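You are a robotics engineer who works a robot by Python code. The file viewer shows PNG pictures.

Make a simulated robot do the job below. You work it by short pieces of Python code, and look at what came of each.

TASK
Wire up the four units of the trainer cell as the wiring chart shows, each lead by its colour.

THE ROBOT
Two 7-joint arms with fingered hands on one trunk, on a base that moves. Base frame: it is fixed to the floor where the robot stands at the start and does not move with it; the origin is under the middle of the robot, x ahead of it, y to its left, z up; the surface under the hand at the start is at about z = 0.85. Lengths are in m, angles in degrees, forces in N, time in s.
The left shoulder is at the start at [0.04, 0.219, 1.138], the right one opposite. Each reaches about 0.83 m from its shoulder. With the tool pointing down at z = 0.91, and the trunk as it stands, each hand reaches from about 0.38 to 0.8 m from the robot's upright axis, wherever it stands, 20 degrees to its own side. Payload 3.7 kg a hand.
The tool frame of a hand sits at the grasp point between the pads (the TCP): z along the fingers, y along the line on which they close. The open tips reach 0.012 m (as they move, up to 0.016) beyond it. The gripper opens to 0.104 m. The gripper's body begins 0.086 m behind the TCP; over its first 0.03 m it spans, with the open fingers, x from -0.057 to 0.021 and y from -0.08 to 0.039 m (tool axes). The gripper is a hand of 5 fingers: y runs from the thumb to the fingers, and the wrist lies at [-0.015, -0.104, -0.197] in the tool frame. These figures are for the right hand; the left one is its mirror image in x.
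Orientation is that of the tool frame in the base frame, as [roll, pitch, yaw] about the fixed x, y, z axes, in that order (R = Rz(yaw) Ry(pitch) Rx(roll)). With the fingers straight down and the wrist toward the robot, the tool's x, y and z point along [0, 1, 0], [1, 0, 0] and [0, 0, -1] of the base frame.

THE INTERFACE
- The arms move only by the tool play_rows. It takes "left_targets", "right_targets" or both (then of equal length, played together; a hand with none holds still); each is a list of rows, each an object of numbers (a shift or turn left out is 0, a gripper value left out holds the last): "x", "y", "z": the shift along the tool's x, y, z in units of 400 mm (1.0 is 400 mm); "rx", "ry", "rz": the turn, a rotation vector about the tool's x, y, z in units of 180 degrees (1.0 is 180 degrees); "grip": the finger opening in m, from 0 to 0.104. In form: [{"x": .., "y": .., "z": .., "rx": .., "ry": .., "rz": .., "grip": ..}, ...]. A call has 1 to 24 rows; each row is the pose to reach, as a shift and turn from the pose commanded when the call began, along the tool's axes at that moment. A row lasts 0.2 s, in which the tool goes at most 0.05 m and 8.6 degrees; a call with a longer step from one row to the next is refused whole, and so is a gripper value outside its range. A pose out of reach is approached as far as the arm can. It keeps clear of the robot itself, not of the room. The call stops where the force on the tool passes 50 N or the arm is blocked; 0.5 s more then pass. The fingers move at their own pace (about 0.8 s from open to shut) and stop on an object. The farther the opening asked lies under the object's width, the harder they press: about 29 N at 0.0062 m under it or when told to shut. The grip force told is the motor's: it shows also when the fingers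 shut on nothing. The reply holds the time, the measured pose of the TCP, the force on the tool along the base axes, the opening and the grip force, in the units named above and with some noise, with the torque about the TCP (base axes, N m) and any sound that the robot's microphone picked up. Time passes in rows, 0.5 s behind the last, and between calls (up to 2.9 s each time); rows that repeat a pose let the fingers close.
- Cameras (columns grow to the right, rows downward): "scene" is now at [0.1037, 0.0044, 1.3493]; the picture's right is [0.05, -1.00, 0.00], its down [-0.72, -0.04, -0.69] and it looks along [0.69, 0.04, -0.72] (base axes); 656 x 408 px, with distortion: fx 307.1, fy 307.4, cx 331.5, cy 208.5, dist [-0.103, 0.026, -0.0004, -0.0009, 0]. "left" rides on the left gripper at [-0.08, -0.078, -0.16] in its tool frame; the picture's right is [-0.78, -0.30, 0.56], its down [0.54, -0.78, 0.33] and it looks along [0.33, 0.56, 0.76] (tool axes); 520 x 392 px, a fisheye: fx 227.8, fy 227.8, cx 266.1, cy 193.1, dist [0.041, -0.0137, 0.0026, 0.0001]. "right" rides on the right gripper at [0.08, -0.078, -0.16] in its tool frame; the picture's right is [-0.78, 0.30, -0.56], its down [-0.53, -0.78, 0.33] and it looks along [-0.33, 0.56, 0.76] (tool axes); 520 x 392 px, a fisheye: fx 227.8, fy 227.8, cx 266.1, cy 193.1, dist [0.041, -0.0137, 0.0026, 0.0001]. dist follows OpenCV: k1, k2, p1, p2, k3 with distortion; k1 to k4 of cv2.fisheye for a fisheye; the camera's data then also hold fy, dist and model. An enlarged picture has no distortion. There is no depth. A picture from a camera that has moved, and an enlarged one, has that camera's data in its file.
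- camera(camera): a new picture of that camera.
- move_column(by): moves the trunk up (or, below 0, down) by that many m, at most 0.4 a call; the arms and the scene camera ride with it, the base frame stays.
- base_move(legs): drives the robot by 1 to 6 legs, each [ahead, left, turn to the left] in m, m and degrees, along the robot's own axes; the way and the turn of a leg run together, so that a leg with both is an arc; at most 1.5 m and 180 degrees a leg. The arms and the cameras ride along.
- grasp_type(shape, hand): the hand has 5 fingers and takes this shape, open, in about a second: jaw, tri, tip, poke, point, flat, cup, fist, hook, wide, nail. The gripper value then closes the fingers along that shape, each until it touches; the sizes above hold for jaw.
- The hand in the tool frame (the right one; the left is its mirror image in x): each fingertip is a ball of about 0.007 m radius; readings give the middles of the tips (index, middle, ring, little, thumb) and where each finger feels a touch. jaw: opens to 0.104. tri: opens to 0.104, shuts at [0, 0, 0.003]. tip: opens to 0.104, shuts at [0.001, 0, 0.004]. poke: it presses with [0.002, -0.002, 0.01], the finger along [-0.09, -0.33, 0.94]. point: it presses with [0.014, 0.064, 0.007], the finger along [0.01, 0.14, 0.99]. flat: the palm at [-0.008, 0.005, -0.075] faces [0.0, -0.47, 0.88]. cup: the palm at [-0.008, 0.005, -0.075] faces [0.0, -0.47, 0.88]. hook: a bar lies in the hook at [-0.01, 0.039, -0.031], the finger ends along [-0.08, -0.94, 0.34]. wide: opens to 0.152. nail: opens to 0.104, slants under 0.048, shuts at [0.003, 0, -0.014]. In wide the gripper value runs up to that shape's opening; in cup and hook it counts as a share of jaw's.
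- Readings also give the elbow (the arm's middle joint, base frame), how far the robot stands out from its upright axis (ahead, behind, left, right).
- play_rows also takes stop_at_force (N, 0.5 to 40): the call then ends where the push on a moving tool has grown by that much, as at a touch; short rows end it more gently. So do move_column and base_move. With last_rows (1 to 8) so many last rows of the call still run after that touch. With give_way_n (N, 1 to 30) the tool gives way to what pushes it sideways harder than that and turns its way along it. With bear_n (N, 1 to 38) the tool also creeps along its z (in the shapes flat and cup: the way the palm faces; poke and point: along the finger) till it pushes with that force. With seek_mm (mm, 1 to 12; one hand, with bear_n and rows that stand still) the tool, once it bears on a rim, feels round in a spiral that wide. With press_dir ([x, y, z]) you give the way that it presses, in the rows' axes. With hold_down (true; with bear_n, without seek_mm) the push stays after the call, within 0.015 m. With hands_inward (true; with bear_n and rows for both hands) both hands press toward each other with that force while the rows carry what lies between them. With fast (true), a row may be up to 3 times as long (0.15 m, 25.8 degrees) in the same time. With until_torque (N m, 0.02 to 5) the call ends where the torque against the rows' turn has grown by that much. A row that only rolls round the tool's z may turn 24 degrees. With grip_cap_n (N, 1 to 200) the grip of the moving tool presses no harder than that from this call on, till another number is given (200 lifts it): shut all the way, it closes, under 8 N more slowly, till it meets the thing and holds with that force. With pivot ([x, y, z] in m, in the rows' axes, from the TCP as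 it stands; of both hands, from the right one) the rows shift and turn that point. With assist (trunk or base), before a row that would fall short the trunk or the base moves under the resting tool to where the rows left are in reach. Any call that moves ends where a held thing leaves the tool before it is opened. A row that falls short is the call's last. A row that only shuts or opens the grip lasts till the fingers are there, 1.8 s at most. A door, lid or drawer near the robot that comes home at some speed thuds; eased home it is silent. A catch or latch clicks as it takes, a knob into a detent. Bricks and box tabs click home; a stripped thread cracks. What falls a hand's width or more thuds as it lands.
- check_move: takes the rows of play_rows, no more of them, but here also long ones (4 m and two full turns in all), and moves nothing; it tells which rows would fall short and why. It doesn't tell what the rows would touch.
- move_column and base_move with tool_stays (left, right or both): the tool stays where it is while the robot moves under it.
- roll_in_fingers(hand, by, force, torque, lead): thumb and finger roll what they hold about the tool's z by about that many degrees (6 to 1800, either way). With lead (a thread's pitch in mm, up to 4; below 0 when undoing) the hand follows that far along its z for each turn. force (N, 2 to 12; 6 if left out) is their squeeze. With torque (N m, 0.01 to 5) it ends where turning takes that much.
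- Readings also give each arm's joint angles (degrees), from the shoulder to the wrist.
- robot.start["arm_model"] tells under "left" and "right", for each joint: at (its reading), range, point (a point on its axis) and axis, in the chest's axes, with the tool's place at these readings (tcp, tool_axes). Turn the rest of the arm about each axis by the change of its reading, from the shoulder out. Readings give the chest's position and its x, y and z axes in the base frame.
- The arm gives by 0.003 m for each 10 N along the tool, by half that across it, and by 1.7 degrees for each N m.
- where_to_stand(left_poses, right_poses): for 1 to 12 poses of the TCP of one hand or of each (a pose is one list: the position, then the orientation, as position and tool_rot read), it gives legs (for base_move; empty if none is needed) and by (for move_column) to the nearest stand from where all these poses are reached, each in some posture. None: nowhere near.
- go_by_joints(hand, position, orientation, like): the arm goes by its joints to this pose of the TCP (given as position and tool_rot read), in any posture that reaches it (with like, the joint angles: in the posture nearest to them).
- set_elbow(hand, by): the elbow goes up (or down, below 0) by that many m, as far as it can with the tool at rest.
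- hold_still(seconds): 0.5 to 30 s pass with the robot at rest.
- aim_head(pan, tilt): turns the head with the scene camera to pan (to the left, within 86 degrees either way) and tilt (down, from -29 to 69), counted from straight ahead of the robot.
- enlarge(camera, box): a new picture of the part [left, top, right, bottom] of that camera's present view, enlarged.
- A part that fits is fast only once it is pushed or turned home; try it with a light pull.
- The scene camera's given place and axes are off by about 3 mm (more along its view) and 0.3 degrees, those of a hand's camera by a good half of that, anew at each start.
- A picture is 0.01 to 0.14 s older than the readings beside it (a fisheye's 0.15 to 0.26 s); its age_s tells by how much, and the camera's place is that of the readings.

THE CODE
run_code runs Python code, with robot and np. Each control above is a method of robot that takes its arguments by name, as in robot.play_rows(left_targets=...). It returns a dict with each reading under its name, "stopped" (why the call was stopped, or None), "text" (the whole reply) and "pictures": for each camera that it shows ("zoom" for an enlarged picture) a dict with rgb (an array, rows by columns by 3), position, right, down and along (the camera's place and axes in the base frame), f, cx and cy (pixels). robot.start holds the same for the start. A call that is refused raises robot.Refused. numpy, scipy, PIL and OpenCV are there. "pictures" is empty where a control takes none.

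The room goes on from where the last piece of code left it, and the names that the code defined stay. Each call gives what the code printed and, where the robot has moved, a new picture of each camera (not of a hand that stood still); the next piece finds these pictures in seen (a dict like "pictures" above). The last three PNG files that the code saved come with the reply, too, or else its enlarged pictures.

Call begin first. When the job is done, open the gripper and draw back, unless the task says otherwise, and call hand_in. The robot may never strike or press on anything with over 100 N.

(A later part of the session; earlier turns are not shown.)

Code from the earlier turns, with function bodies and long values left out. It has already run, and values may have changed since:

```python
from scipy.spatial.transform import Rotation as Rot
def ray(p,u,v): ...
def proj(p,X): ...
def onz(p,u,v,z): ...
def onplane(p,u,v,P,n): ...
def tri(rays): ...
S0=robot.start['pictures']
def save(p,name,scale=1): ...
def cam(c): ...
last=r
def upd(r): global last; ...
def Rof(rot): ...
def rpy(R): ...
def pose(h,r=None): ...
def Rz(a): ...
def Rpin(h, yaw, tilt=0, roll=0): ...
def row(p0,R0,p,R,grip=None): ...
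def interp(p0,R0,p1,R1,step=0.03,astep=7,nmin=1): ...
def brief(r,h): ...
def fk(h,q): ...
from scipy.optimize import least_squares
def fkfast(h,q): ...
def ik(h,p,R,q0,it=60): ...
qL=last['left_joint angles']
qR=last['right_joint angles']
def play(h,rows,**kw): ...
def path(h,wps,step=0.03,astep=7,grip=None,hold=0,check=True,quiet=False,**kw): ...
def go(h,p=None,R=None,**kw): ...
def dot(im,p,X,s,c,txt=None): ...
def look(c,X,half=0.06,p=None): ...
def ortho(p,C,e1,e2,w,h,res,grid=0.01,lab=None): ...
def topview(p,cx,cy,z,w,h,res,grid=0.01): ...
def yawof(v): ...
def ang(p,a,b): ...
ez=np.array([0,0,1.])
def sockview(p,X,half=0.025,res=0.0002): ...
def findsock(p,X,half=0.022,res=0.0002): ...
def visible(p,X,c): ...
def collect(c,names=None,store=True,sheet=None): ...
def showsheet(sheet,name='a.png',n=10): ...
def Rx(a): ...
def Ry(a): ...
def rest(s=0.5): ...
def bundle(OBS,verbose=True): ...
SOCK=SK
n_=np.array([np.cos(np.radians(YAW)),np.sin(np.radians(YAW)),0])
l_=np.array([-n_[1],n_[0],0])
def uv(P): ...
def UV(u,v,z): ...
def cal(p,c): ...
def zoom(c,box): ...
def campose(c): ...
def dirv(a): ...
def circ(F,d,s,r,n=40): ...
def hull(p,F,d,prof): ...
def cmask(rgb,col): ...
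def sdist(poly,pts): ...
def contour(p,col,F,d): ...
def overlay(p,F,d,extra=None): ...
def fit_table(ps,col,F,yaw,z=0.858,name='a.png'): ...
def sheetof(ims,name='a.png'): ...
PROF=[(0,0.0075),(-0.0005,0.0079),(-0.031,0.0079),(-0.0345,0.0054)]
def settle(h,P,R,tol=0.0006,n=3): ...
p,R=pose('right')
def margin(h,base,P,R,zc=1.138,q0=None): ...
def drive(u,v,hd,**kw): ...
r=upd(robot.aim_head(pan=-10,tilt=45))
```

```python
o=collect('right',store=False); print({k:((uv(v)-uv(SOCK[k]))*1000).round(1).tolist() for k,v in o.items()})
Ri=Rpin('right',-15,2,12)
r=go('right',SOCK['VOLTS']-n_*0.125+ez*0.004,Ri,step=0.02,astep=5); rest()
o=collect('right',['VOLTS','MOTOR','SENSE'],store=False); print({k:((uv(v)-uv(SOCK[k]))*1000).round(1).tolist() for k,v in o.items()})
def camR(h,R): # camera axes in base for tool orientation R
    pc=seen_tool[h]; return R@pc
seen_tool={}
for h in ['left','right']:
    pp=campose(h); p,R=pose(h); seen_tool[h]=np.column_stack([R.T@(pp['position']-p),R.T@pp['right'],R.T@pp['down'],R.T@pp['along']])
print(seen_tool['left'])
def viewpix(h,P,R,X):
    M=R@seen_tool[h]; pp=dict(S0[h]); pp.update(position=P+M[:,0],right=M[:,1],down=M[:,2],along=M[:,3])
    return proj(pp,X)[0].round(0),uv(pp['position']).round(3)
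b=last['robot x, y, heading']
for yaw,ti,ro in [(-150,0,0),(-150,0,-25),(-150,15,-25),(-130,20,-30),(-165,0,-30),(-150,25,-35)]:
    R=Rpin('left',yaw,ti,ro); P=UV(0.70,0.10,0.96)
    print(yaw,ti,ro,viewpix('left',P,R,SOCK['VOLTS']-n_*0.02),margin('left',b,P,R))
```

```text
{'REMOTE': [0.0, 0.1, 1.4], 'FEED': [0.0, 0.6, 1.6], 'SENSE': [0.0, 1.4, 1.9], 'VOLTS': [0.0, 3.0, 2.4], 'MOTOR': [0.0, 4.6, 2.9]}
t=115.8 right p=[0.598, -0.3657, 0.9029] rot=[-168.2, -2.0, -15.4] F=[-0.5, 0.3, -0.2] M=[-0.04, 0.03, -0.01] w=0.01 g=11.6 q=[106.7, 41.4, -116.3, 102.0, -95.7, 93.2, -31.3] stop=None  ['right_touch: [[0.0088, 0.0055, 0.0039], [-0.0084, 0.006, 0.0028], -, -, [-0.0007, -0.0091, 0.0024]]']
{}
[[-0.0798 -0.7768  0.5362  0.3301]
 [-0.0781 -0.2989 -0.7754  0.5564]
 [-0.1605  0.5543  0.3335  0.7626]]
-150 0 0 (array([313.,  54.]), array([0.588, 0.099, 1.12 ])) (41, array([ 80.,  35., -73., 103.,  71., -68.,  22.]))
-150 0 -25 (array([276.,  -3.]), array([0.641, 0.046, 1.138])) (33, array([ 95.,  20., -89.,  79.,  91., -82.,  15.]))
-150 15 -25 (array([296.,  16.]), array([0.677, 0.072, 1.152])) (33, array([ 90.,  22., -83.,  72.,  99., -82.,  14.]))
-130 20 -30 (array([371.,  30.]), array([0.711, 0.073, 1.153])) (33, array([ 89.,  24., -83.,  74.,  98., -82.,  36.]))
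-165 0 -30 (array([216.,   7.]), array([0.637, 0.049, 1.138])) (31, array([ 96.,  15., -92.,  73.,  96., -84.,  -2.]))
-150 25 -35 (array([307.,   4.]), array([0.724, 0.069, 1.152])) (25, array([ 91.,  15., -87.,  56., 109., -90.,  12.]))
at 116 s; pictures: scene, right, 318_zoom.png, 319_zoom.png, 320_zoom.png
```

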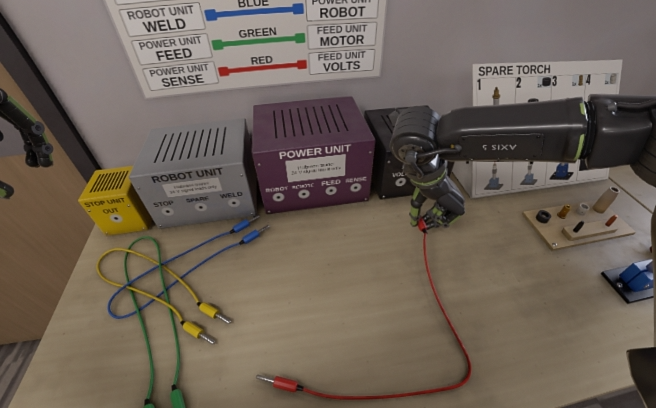

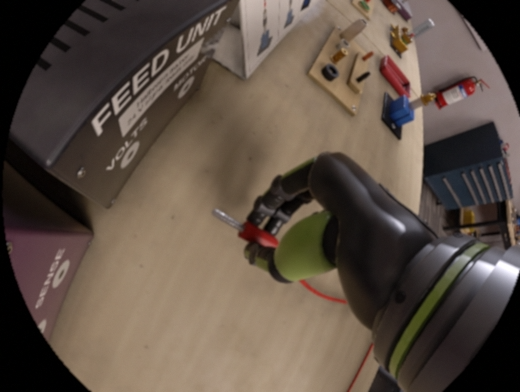

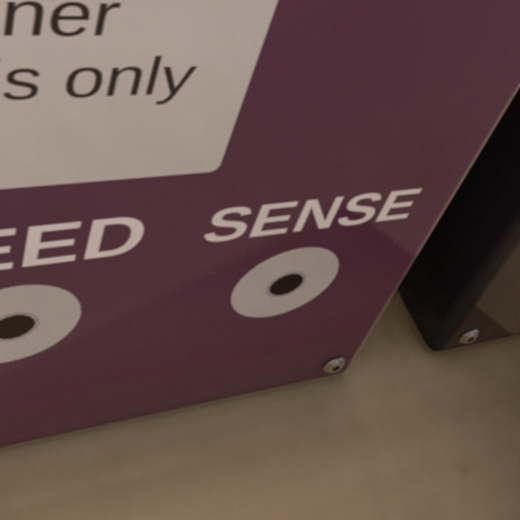

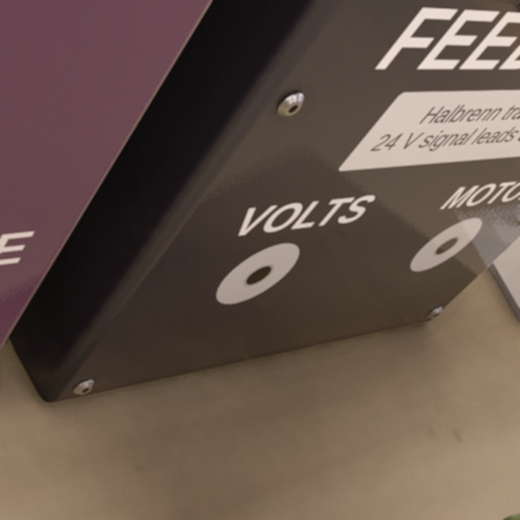

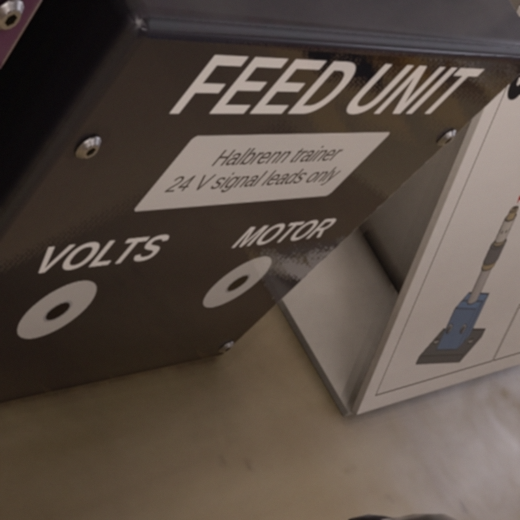

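```python
qL=last['left_joint angles']
for yaw,ti,ro in [(-130,0,20),(-140,0,30),(-140,20,30),(-120,20,30),(-140,-15,30),(-130,30,45),(-150,15,45)]:
    R=Rpin('left',yaw,ti,ro); P=UV(0.72,0.06,0.95)
    print(yaw,ti,ro,viewpix('left',P,R,SOCK['VOLTS']-n_*0.02),margin('left',b,P,R))
```

```text
-130 0 20 (array([394.,  91.]), array([0.57 , 0.042, 1.074])) (31, array([ 85.,  33., -91., 113.,  31., -61.,  72.]))
-140 0 30 (array([379., 114.]), array([0.553, 0.079, 1.05 ])) (28, array([ 78.,  40., -90., 116.,  19., -45.,  69.]))
-140 20 30 (array([357., 151.]), array([0.58 , 0.133, 1.065])) (37, array([ 79.,  44., -92., 107.,  43., -18.,  58.]))
-120 20 30 (array([408., 151.]), array([0.563, 0.081, 1.065])) (27, array([ 72.,  41., -86., 117.,  12., -47.,  90.]))
-140 -15 30 (array([388.,  82.]), array([0.542, 0.04 , 1.027])) (26, array([ 79.,  33., -92., 118.,  10., -65.,  69.]))
-130 30 45 (array([375., 191.]), array([0.56 , 0.147, 1.021])) (36, array([ 52.,  45., -70., 108.,  -4., -11.,  88.]))
-150 15 45 (array([352., 176.]), array([0.568, 0.162, 1.019])) (40, array([ 66.,  46., -83., 104.,  23.,  -1.,  59.]))
at 116 s; pictures: none, as the robot has not moved
```

```python
Rv=Rpin('left',-140,10,22)
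r=path('left',[(UV(0.68,0.2,1.08),Rpin('left',-125,5,10)),(UV(0.70,0.07,0.96),Rv)],grip=0.03); rest(1.0)
o=collect('left',['FEED','SENSE','VOLTS','MOTOR'],store=False); print({k:((uv(v)-uv(SOCK[k]))*1000).round(1).tolist() for k,v in o.items()})
p,R=pose('right'); Fh=p+R@[0.017,0,0.003]
D1=look('right',Fh+n_*0.01,0.04); D2=look('left',Fh+n_*0.01,0.045); D3=look('left',SOCK['VOLTS']-n_*0.05,0.09)
```

```text
t=119.9 left p=[0.6955, -0.1139, 0.9598] rot=[158.0, 9.5, 36.2] F=[-0.2, -0.6, 0.2] M=[-0.03, 0.0, -0.02] w=0.0311 g=0.1 q=[93.5, 42.7, -101.7, 114.9, 41.0, -33.3, 68.1] stop=None  
{'FEED': [0.0, -0.8, -0.0], 'SENSE': [0.0, -0.6, -0.1], 'VOLTS': [-0.0, -0.1, 0.2], 'MOTOR': [0.0, 0.1, 0.3]}
at 121 s; pictures: scene, left, 337_zoom.png, 339_zoom.png, 341_zoom.png
```

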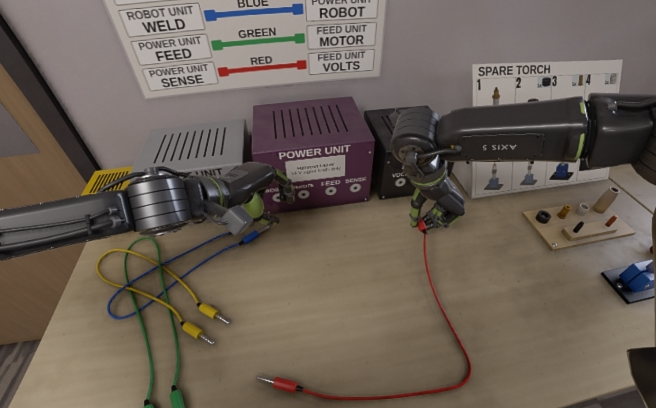

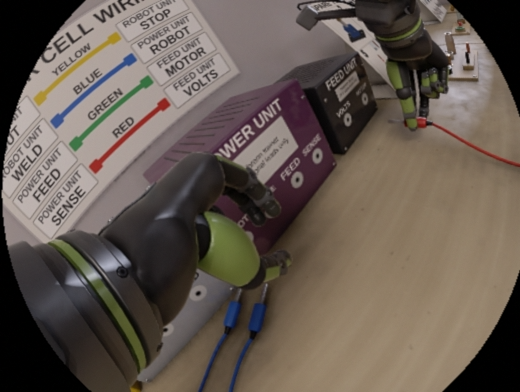

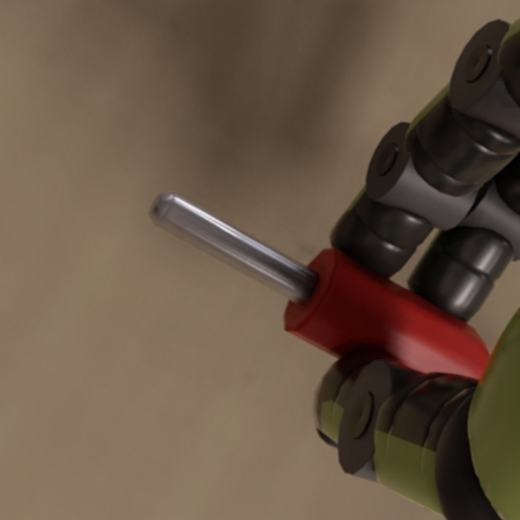

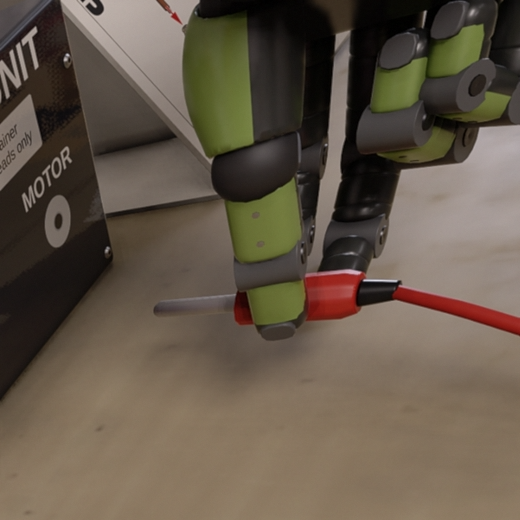

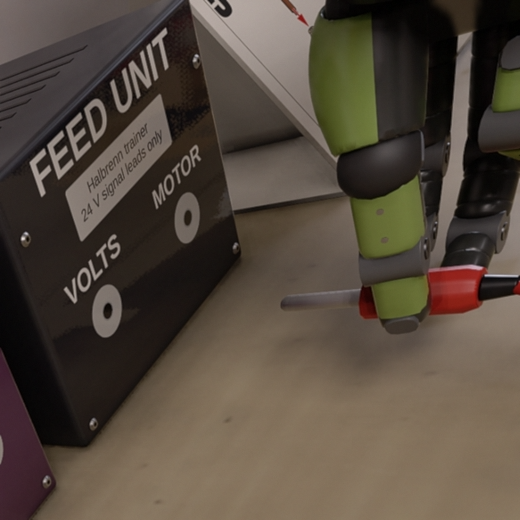

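```python
def dvec(yaw,pit): return np.array([np.cos(np.radians(pit))*np.cos(np.radians(yaw)),np.cos(np.radians(pit))*np.sin(np.radians(yaw)),np.sin(np.radians(pit))])
def fit3(ps,col,F,yaw,picks,pit=0,usec=(0,),name='a.png',wp=3.0):
    cs={i:contour(ps[i],col,F,dvec(yaw,pit)) for i in usec}
    def res(x,cw=1):
        Fx=x[:3]/1000; d=dvec(x[3],x[4]); out=[]
        for i,s,u,v in picks:
            o,dd=ray(ps[i],u,v); out+=list(np.cross(Fx+s*d-o,dd)*1000*wp)
        for i,(c,px) in cs.items():
            e=(sdist(hull(ps[i],Fx,d,PROF),c)+0.5)/px
            out+=list(cw*np.sign(e)*np.sqrt(np.log1p((e/0.3)**2))*0.3*0.7)
        out+=list((x[:3]-F*1000)*0.02)+[(x[3]-yaw)*0.01,(x[4]-pit)*0.01]
        return np.array(out)
    x=np.r_[F*1000,yaw,pit]
    for cw in (0,1):
        f=lambda x:res(x,cw)
        s=least_squares(f,x,jac=lambda x:np.stack([(f(x+e*0.03)-f(x-e*0.03))/0.06 for e in np.eye(5)],1)); x=s.x
    Fx=x[:3]/1000; d=dvec(x[3],x[4])
    print('front uv',uv(Fx),'tip uv',uv(Fx+0.03*d),'yaw',round(x[3],1),'pitch',round(x[4],1),'pick res mm',np.linalg.norm(s.fun[:3*len(picks)].reshape(-1,3),axis=1).round(2)/wp)
    if name: sheetof([overlay(p,Fx,d,[Fx-0.0435*d]) for p in ps],name)
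    return Fx,d
Fx,d=fit3([D1,D2],'red',Fh,-15,[(0,0.027,167,210),(1,0.027,163,309),(0,0.0,307,288),(1,-0.0435,399,290)])
p,R=pose('right'); Ft,dt=R.T@(Fx-p),R.T@d; print(Ft,dt)
```

```text
front uv [ 0.6885 -0.1966  0.8966] tip uv [ 0.7185 -0.1959  0.8969] yaw -13.5 pitch 0.4 pick res mm [0.7567 0.9933 0.96   0.9533]
[ 0.0166 -0.0007  0.0061] [ 0.9991 -0.0266  0.0332]
at 121 s; pictures: a.png
```

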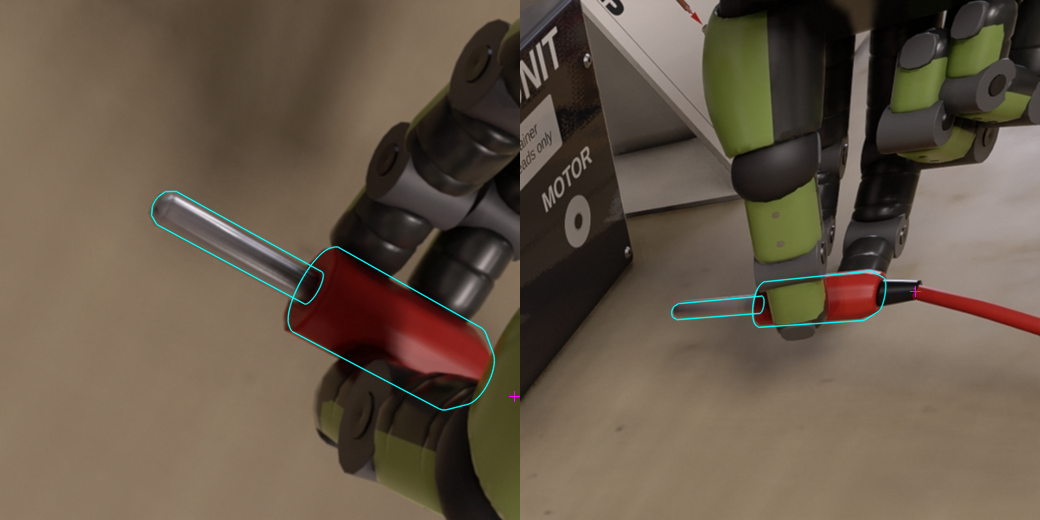

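```python
def align(Rb,dt,tgt=None):
    tgt=n_ if tgt is None else tgt
    a=Rb@dt; ax=np.cross(a,tgt); s=np.linalg.norm(ax)
    return Rot.from_rotvec(ax/s*np.arctan2(s,a@tgt)).as_matrix()@Rb if s>1e-9 else Rb
def tcp_for(R,tip,Ft,dt): return tip-R@(Ft+0.03*dt)
Ri=align(Rpin('right',-15,2,12),dt)
S=SOCK['VOLTS']
r=go('right',tcp_for(Ri,S-n_*0.03,Ft,dt),Ri,step=0.015,hold=1)
r=go('right',tcp_for(Ri,S-n_*0.005,Ft,dt),Ri,step=0.006,stop_at_force=3); r=rest(1.0)
p,R=pose('right'); print('tip pred',uv(p+R@(Ft+0.03*dt))-uv(S))
D1=look('right',S-n_*0.025,0.04); D2=look('left',S-n_*0.025,0.045); D3=look('scene',S-n_*0.025,0.05)
sheetof([overlay(q,p+R@Ft,R@dt,[S]) for q in (D1,D2,D3)])
```

```text
t=122.1 right p=[0.6453, -0.3784, 0.9067] rot=[-167.6, -1.6, -16.7] F=[1.5, 0.6, 0.0] M=[-0.04, -0.04, 0.02] w=0.0087 g=11.5 q=[105.0, 35.7, -115.5, 88.2, -93.8, 92.2, -38.2] stop=None  ['right_touch: [[0.0078, 0.006, 0.004], [-0.0091, 0.0062, 0.0038], -, -, [-0.0008, -0.0101, 0.0036]]']
t=123.4 right p=[0.6679, -0.3848, 0.9037] rot=[-168.2, -1.3, -17.2] F=[0.6, -0.4, -0.8] M=[0.01, 0.01, -0.04] w=0.0091 g=11.9 q=[103.4, 32.5, -115.3, 80.6, -93.7, 92.0, -41.9] stop=None  ['right_touch: [[0.0084, 0.0066, 0.0039], [-0.0093, 0.0058, 0.0037], -, -, [-0.0013, -0.01, 0.0037]]']
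tip pred [-0.0052  0.0001 -0.0016]
at 124 s; pictures: scene, right, a.png
```

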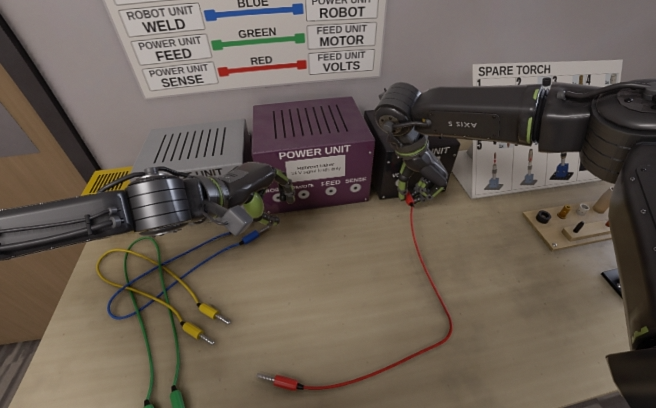

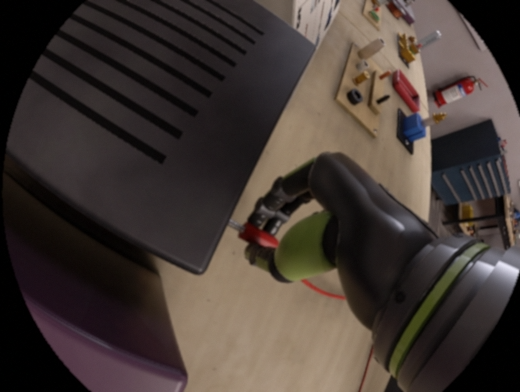

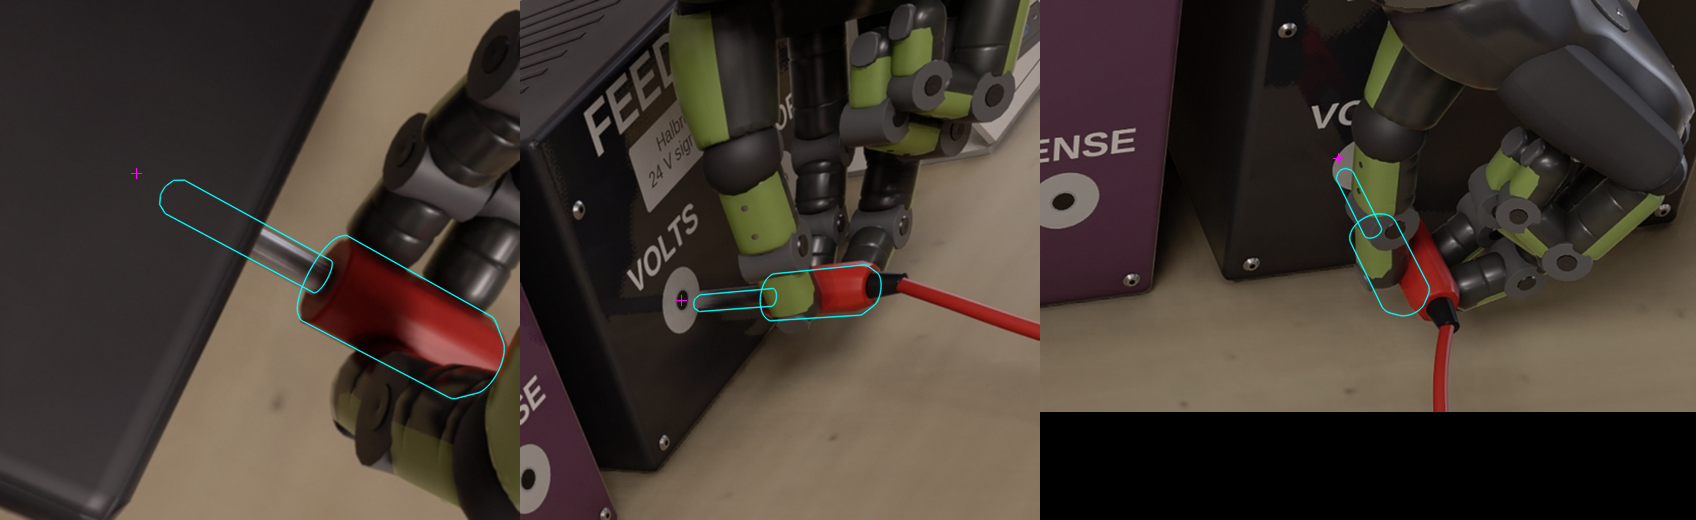

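```python
def Fuv(r,h): return uv(np.array(r.get(h+'_mean force',r[h+'_ft_force']))).round(2)
def state(h,S):
    p,R=pose(h); print('  tip rel',((uv(p+R@(Ft+0.03*dt))-uv(S))*1000).round(1),'F uvz',Fuv(last,h),'M',uv(np.array(last[h+'_moment'])).round(2),'w',last[h+'_width'],'g',last[h+'_grasp_force'],last['stopped'])
r=go('right',tcp_for(Ri,S-n_*0.002+ez*0.0003,Ft,dt),Ri,step=0.002,stop_at_force=3,quiet=True); r=rest(); state('right',S)
E1=look('left',S-n_*0.02,0.04)
r=go('right',tcp_for(Ri,S+n_*0.010+ez*0.0003,Ft,dt),Ri,step=0.0015,stop_at_force=3); r=rest(); state('right',S)
E2=look('left',S-n_*0.02,0.04); E3=look('right',S-n_*0.02,0.04)
```

```text
tip rel [-3.8 -0.4  1.9] F uvz [ 0.08  0.46 -0.38] M [-0.02  0.03 -0.02] w 0.0091 g 12.0 None
t=129.0 right p=[0.6825, -0.3903, 0.9036] rot=[-168.1, -1.4, -16.8] F=[-0.2, -0.2, 0.4] M=[-0.01, 0.03, 0.01] w=0.0091 g=11.8 q=[102.5, 30.5, -114.9, 75.7, -93.8, 91.5, -45.1] stop=None  ['right_touch: [[0.0089, 0.0062, 0.0042], [-0.0083, 0.0055, 0.0037], -, -, [-0.0005, -0.0102, 0.0034]]']
  tip rel [10.5 -1.1 -1.8] F uvz [-0.18 -0.2  -0.13] M [-0.   -0.03  0.01] w 0.0091 g 11.7 None
at 130 s; pictures: scene, right, 359_zoom.png, 364_zoom.png, 366_zoom.png
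```

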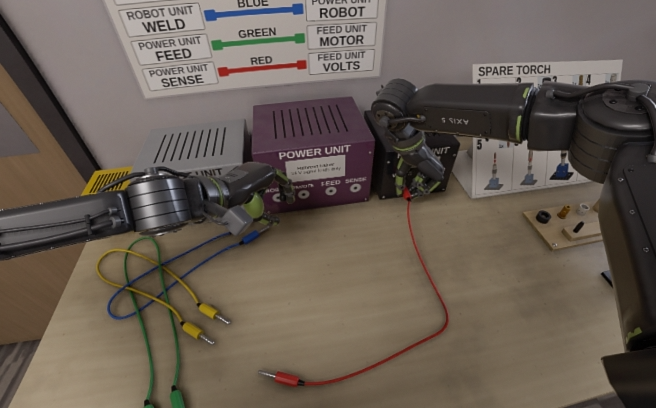

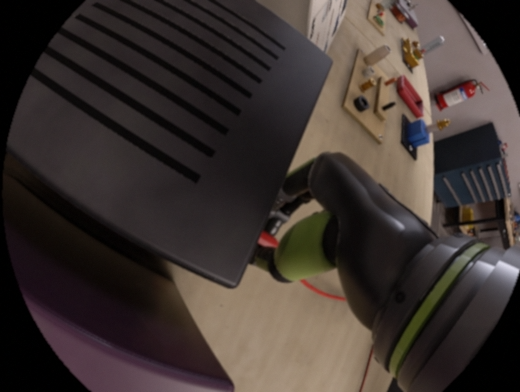

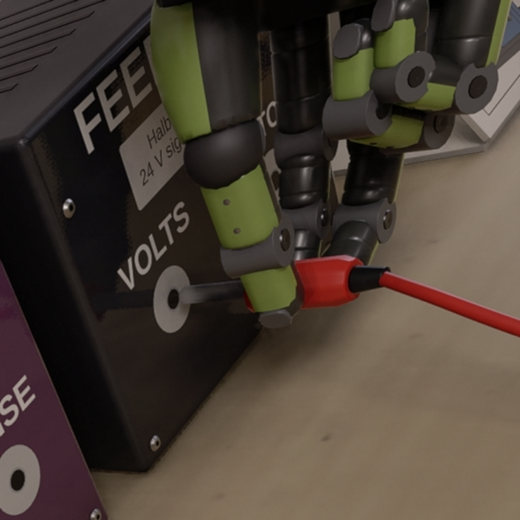

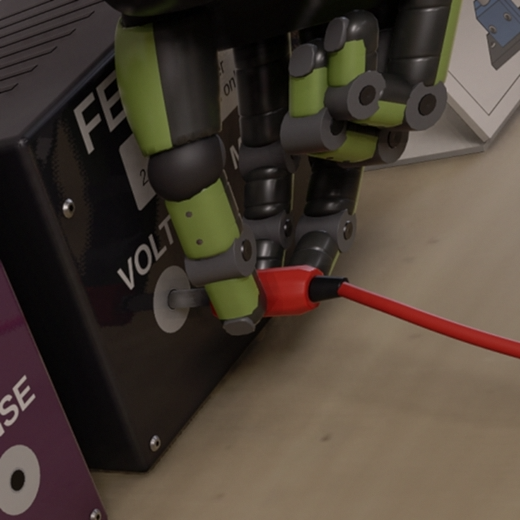

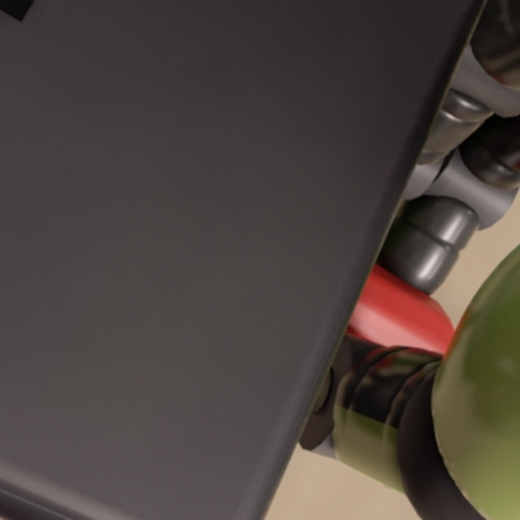

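```python
for dep in (0.016,0.021,0.025):
    r=go('right',tcp_for(Ri,S+n_*dep,Ft,dt),Ri,step=0.0015,stop_at_force=5,check=False); r=rest(); state('right',S)
    if abs(Fuv(r,'right')[0])>4: break
E2=look('left',S-n_*0.015+ez*0.02,0.06)
p,R=pose('right')
sheetof([overlay(E2,p+R@Ft,R@dt,[S])])
```

```text
t=131.0 right p=[0.6842, -0.3894, 0.9041] rot=[-167.8, -1.4, -16.8] F=[-2.3, -0.4, -1.4] M=[-0.03, 0.04, 0.0] w=0.0091 g=12.5 q=[102.4, 30.3, -114.7, 75.3, -93.7, 91.5, -45.3] stop=stopped in row 4 (right hand): the force on the tool changed by as much as was asked; the commanded pose now lies on the row's line, as far along as the tool got ["stopped in row 4 (right hand): the force on the tool changed by as much as was asked; the commanded pose now lies on the row's line, as far along as the tool got"] ['right_touch: [[0.0078, 0.006, 0.0043], [-0.0095, 0.0061, 0.0044], -, -, [-0.0001, -0.0104, 0.0034]]']
  tip rel [11.9  0.5 -1. ] F uvz [-2.27 -1.37 -0.95] M [ 0.01  0.03 -0.01] w 0.0091 g 12.0 None
t=133.2 right p=[0.6893, -0.3906, 0.9041] rot=[-167.9, -1.5, -16.7] F=[-5.7, -0.7, -1.6] M=[-0.02, 0.08, 0.0] w=0.0091 g=12.1 q=[102.0, 29.4, -114.7, 73.1, -93.8, 91.3, -46.4] stop=None  ['right_touch: [[0.0076, 0.0054, 0.0047], [-0.0082, 0.0053, 0.0041], -, -, [-0.0013, -0.0087, 0.0028]]']
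  tip rel [17.3  0.3 -1.2] F uvz [-5.7  -1.69 -1.51] M [-0.04  0.04 -0.02] w 0.0091 g 11.8 None
at 134 s; pictures: scene, right, a.png
```

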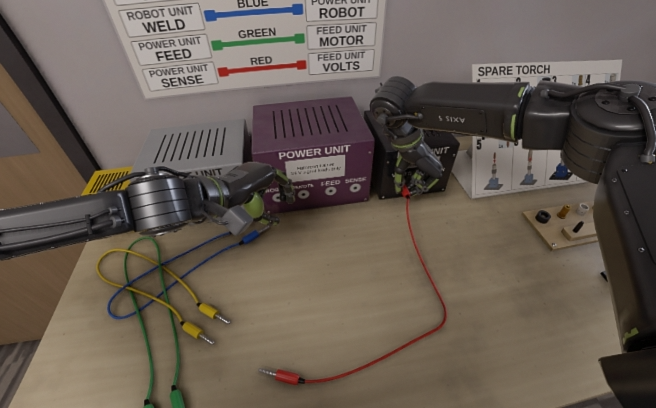

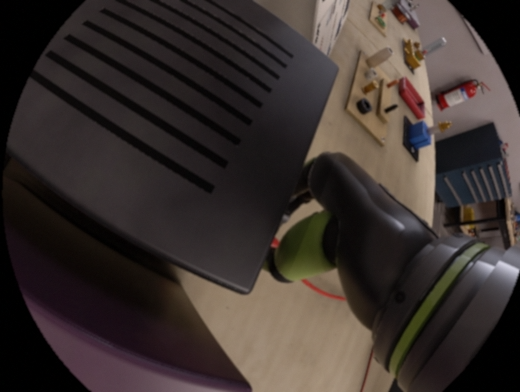

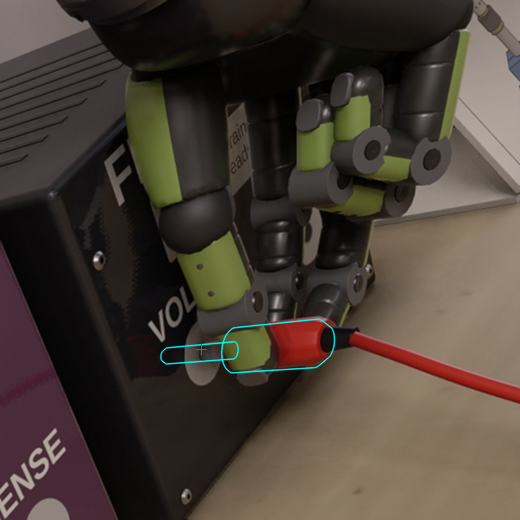

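```python
def push(h,dist,stop=5,step=0.001,dirn=None,lat=(0,0)):
    p,R=pose(h); dv=(n_ if dirn is None else dirn)*dist+l_*lat[0]+ez*lat[1]; n=max(1,int(round(abs(dist)/step)))
    rows=[row(p,R,p+dv*(k+1)/n,R) for k in range(n)]
    return play(h,rows,stop_at_force=stop)
r=push('right',0.005,stop=6,lat=(-0.0005,-0.0005)); print(r['stopped']); r=rest(); state('right',S); print(r['right_fingertips'])
E2=look('left',S-n_*0.015+ez*0.02,0.06)
p,R=pose('right')
sheetof([E2['rgb'].astype(np.uint8),overlay(E2,p+R@Ft,R@dt,[S])])
```

```text
None
  tip rel [22.  -0.8 -1.8] F uvz [-9.34 -1.14 -0.73] M [-0.    0.05 -0.01] w 0.0091 g 11.7 None
[[0.008, 0.0102, 0.0035], [-0.0094, 0.0106, 0.0042], [-0.025, -0.0043, -0.0654], [-0.0364, -0.0051, -0.0707], [-0.0009, -0.0145, 0.0024]]
at 135 s; pictures: scene, right, a.png
```

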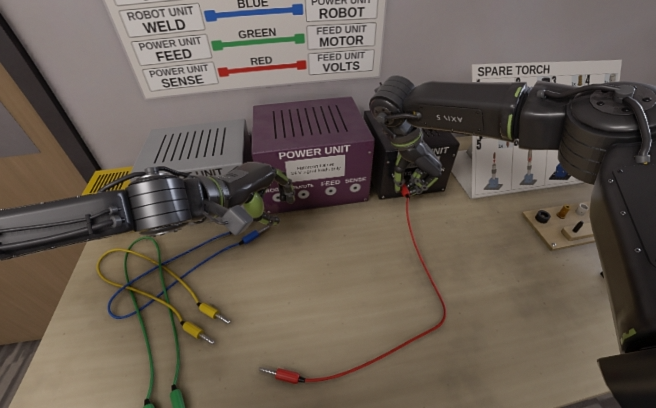

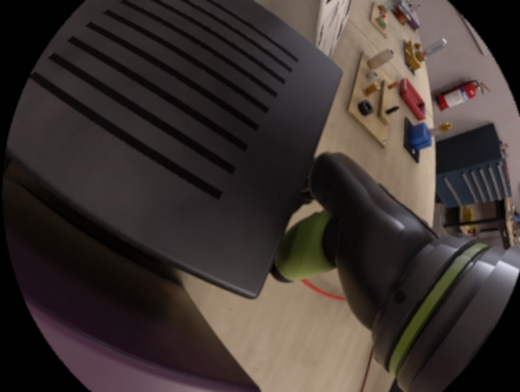

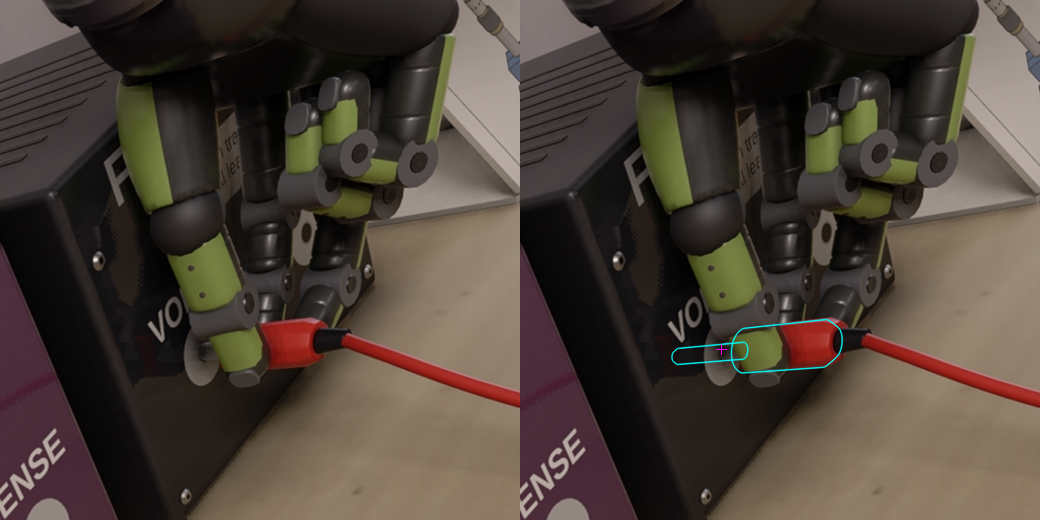

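```python
r=push('right',-0.0015,stop=20); r=rest(); state('right',S)
r=play('right',[{'grip':0.028}]*3); r=rest(); state('right',S)
p,R=pose('right')
r=go('right',p-n_*0.006+ez*0.035,Rpin('right',-15,10,12),step=0.008,hold=1); rest()
E2=look('left',S-n_*0.015,0.04); E3=look('scene',S-n_*0.015,0.04)
```

```text
tip rel [20.5 -1.2 -1.1] F uvz [-7.16 -0.67  0.32] M [ 0.01 -0.02  0.  ] w 0.0092 g 12.1 None
  tip rel [20.1 -1.1 -1.4] F uvz [ 0.02 -0.28  0.35] M [ 0.01 -0.02  0.03] w 0.0294 g 0.1 None
t=141.7 right p=[0.6905, -0.3931, 0.9408] rot=[-167.8, -10.1, -17.4] F=[-0.1, 0.3, -1.0] M=[0.0, -0.02, 0.03] w=0.0294 g=0.0 q=[106.7, 34.0, -114.0, 83.2, -98.1, 90.0, -38.4] stop=None
at 142 s; pictures: scene, right, 388_zoom.png, 390_zoom.png
```

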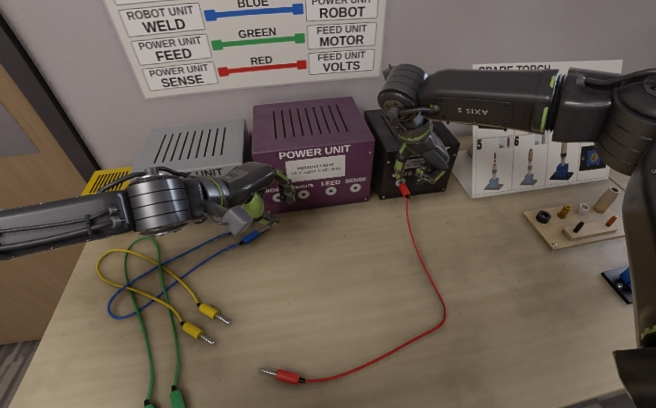

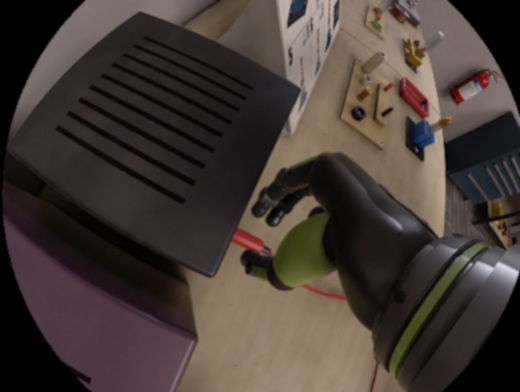

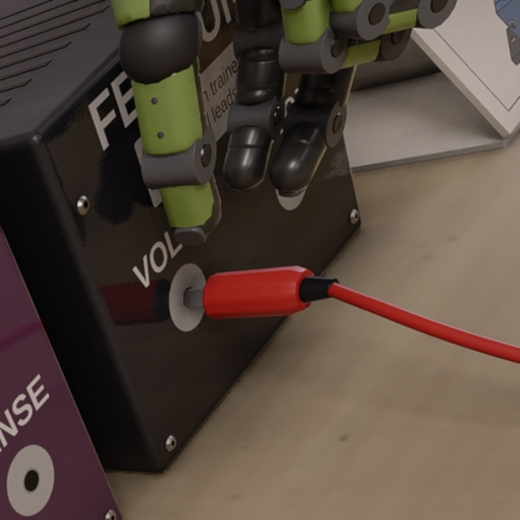

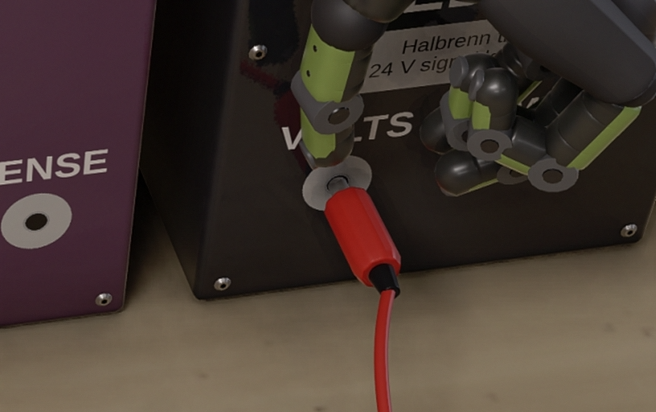

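```python
def gap(c,col,k,g0=0.005,name='a.png',half=0.04):
    S=SOCK[k]; z=look(c,S-n_*0.018,half); cs,px=contour(z,col,S-n_*g0,n_)
    def res(x): return np.r_[(sdist(hull(z,S-n_*x[0]/1000+ez*x[1]/1000,dvec(-15,x[2]),PROF),cs)+0.5)/px,x[2]*0.05]
    x=np.array([g0*1000,0,0.])
    for fs in (3,0.7,0.3):
        s=least_squares(res,x,loss='cauchy',f_scale=fs,jac=lambda x:np.stack([(res(x+e*0.05)-res(x-e*0.05))/0.1 for e in np.eye(3)],1)); x=s.x
    print('gap mm, dz, pitch',x.round(1),'inl',round(float((np.abs(s.fun)<0.4).mean()),2))
    if name: sheetof([z['rgb'].astype(np.uint8),overlay(z,S-n_*x[0]/1000+ez*x[1]/1000,dvec(-15,x[2]),[S])],name)
    return x[0]/1000
g=gap('left','red','VOLTS',0.009)
Rr=Rpin('right',-15,10,12)
Pp=S-n_*(g+0.0215)-Rr@np.array([0,0,0.002])
r=go('right',Pp+ez*0.012,Rr,step=0.008,hold=1,quiet=True)
r=go('right',Pp,Rr,step=0.003,stop_at_force=3); r=rest()
p,R=pose('right'); print('axis pt in tool',R.T@(S-n_*(g+0.0215)-p))
r=play('right',[{'grip':0.0}]*4,grip_cap_n=20); r=rest(); brief(r,'right'); print(r['right_fingertips'])
E2=look('left',S-n_*0.015,0.04)
save(E2,'b.png')
```

```text
gap mm, dz, pitch [10.6 -1.1  1.8] inl 0.55
t=144.7 right p=[0.6866, -0.3881, 0.9003] rot=[-167.7, -9.4, -17.0] F=[0.4, 0.5, -0.3] M=[-0.02, 0.0, -0.03] w=0.0294 g=0.0 q=[102.9, 33.8, -115.1, 84.1, -100.3, 87.1, -36.2] stop=None  
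axis pt in tool [0.0005 0.0008 0.0007]
t=147.6 right p=[0.6864, -0.3883, 0.9005] rot=[-167.7, -9.3, -16.9] F=[-1.12, -0.54, -0.3] M=[-0.01, 0.0, 0.0] w=0.0107 g=19.8 q=[102.9, 33.8, -115.1, 84.1, -100.2, 87.2, -36.2] stop=None  ['right_touch: [[0.0096, 0.0076, 0.0041], [-0.007, 0.0072, 0.0023], -, -, [0.0015, -0.0086, 0.0025]]']
[[0.0096, 0.0116, 0.0044], [-0.0085, 0.0113, 0.0044], [-0.0245, -0.006, -0.0645], [-0.0362, -0.0071, -0.0696], [0.0006, -0.0134, 0.002]]
at 148 s; pictures: scene, right, a.png, b.png
```

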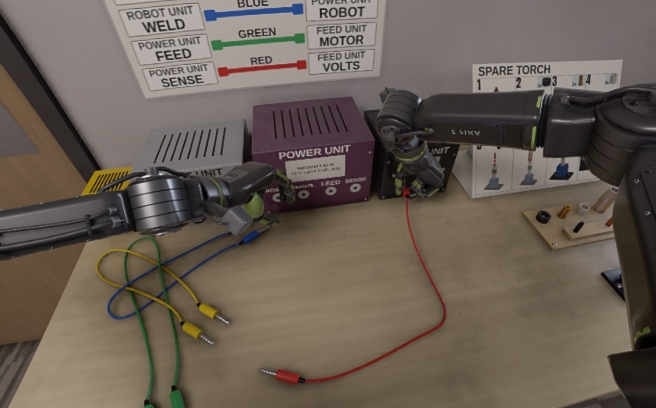

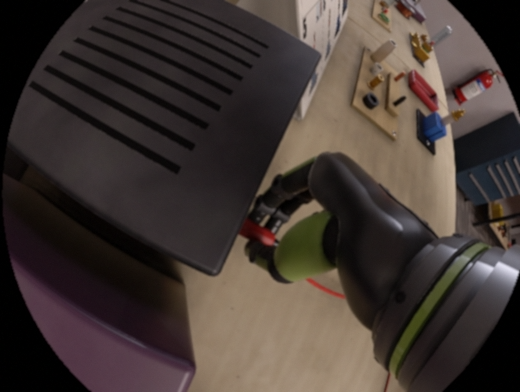

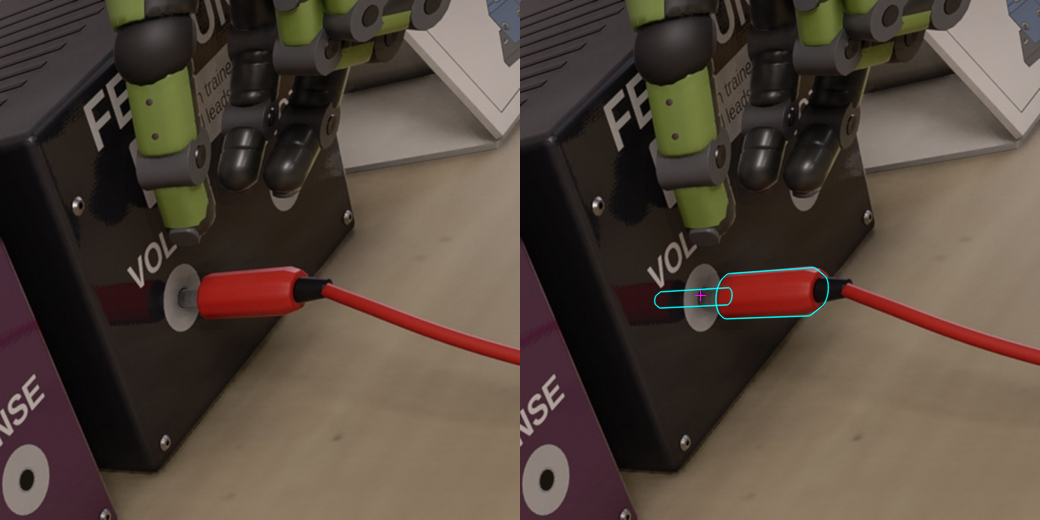

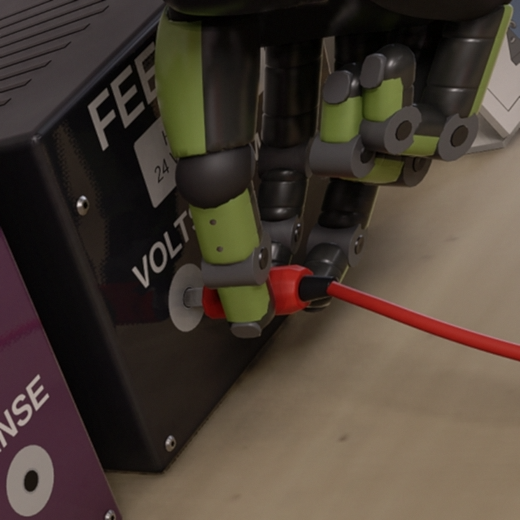

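```python
def pushlog(h,steps,fmax=20,stop=12):
    u0=uv(pose(h)[0])
    for s in steps:
        r=push(h,s,stop=stop); st=r['stopped']; snd=[l for l in r['text'].split('\n') if 'sound' in l or 'heard' in l or 'click' in l]
        r=rest(); f=Fuv(r,h)
        print('moved',((uv(pose(h)[0])-u0)*1000).round(1),'F',f,'M',uv(np.array(r[h+'_moment'])).round(2),'w',r[h+'_width'],'g',r[h+'_grasp_force'],(st or '')[:60],snd)
        if -f[0]>fmax or (st and 'left the tool' in st): break
pushlog('right',[0.004,0.003,0.003,0.002,0.002],fmax=17)
E2=look('left',S-n_*0.015,0.04); print(last['right_fingertips'],last.get('right_touch'))
```

```text
moved [ 0.6 -0.7  1.5] F [-7.61 -1.72 -0.12] M [-0.   -0.03 -0.04] w 0.0107 g 19.5  []
moved [ 2.1 -0.5  1.5] F [-10.81  -2.22   0.6 ] M [-0.02  0.01 -0.04] w 0.0108 g 20.1  []
moved [ 5.  -0.6 -0.1] F [-9.44 -2.09  0.38] M [-0.    0.01  0.  ] w 0.0107 g 19.6  []
moved [ 8.1 -0.4  1.1] F [-9.73 -1.55 -0.08] M [0.02 0.01 0.03] w 0.0107 g 20.2  []
moved [10.  -0.5  0.3] F [-9.63 -1.41  0.42] M [0.01 0.01 0.  ] w 0.011 g 20.0  []
[[0.0076, 0.0115, 0.0035], [-0.0085, 0.0113, 0.0044], [-0.0254, -0.0052, -0.0644], [-0.0369, -0.0054, -0.0698], [0.0001, -0.0127, 0.0022]] [[0.0083, 0.008, 0.0036], [-0.0086, 0.0073, 0.0019], None, None, [0.0003, -0.0083, 0.0025]]
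at 155 s; pictures: scene, right, 415_zoom.png
```

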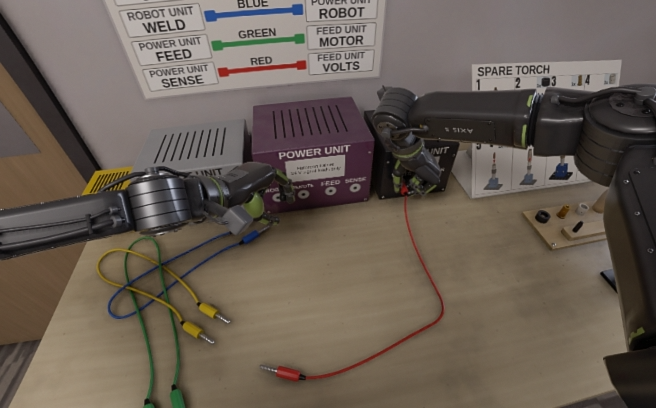

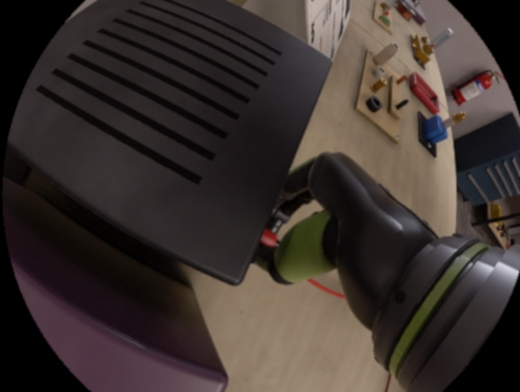

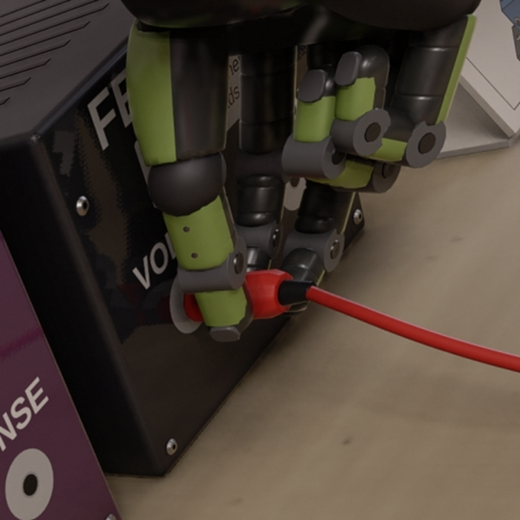

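```python
pushlog('right',[0.0015,0.0015,0.0015,0.0015],fmax=15)
print(last.get('right_touch'))
r=push('right',-0.003,stop=30); r=rest(); print(Fuv(r,'right'))
r=play('right',[{'grip':0.028}]*3)
p,R=pose('right')
r=go('right',p-n_*0.008+ez*0.04,None,step=0.008,hold=1); rest()
g=gap('left','red','VOLTS',0.001)
E3=look('scene',S-n_*0.015,0.04); save(E3,'b.png')
```

```text
moved [0.9 0.1 0.8] F [-9.63 -2.19  0.15] M [0.01 0.01 0.03] w 0.011 g 19.9  []
moved [ 3.2 -1.3  1. ] F [-11.2   -2.42  -0.07] M [-0.    0.01  0.02] w 0.011 g 19.8  []
moved [ 3.7 -1.5  0.8] F [-13.64  -3.52   1.04] M [ 0.01 -0.02 -0.04] w 0.0102 g 19.9  []
moved [ 3.8 -0.6  0.6] F [-16.91  -3.05   0.78] M [ 0.02  0.01 -0.07] w 0.0101 g 19.9  []
[[0.007, 0.007, 0.0047], [-0.0074, 0.0074, 0.0018], None, None, [-0.0013, -0.0084, 0.002]]
[-11.62  -3.95   1.02]
t=165.3 right p=[0.6943, -0.3896, 0.9412] rot=[-168.0, -9.5, -17.1] F=[0.1, -0.2, -0.2] M=[0.0, -0.02, 0.0] w=0.0288 g=0.1 q=[106.2, 33.0, -113.1, 81.8, -98.1, 91.0, -39.3] stop=None  
gap mm, dz, pitch [ 0. -1.  1.] inl 0.65
at 166 s; pictures: scene, right, a.png, b.png
```

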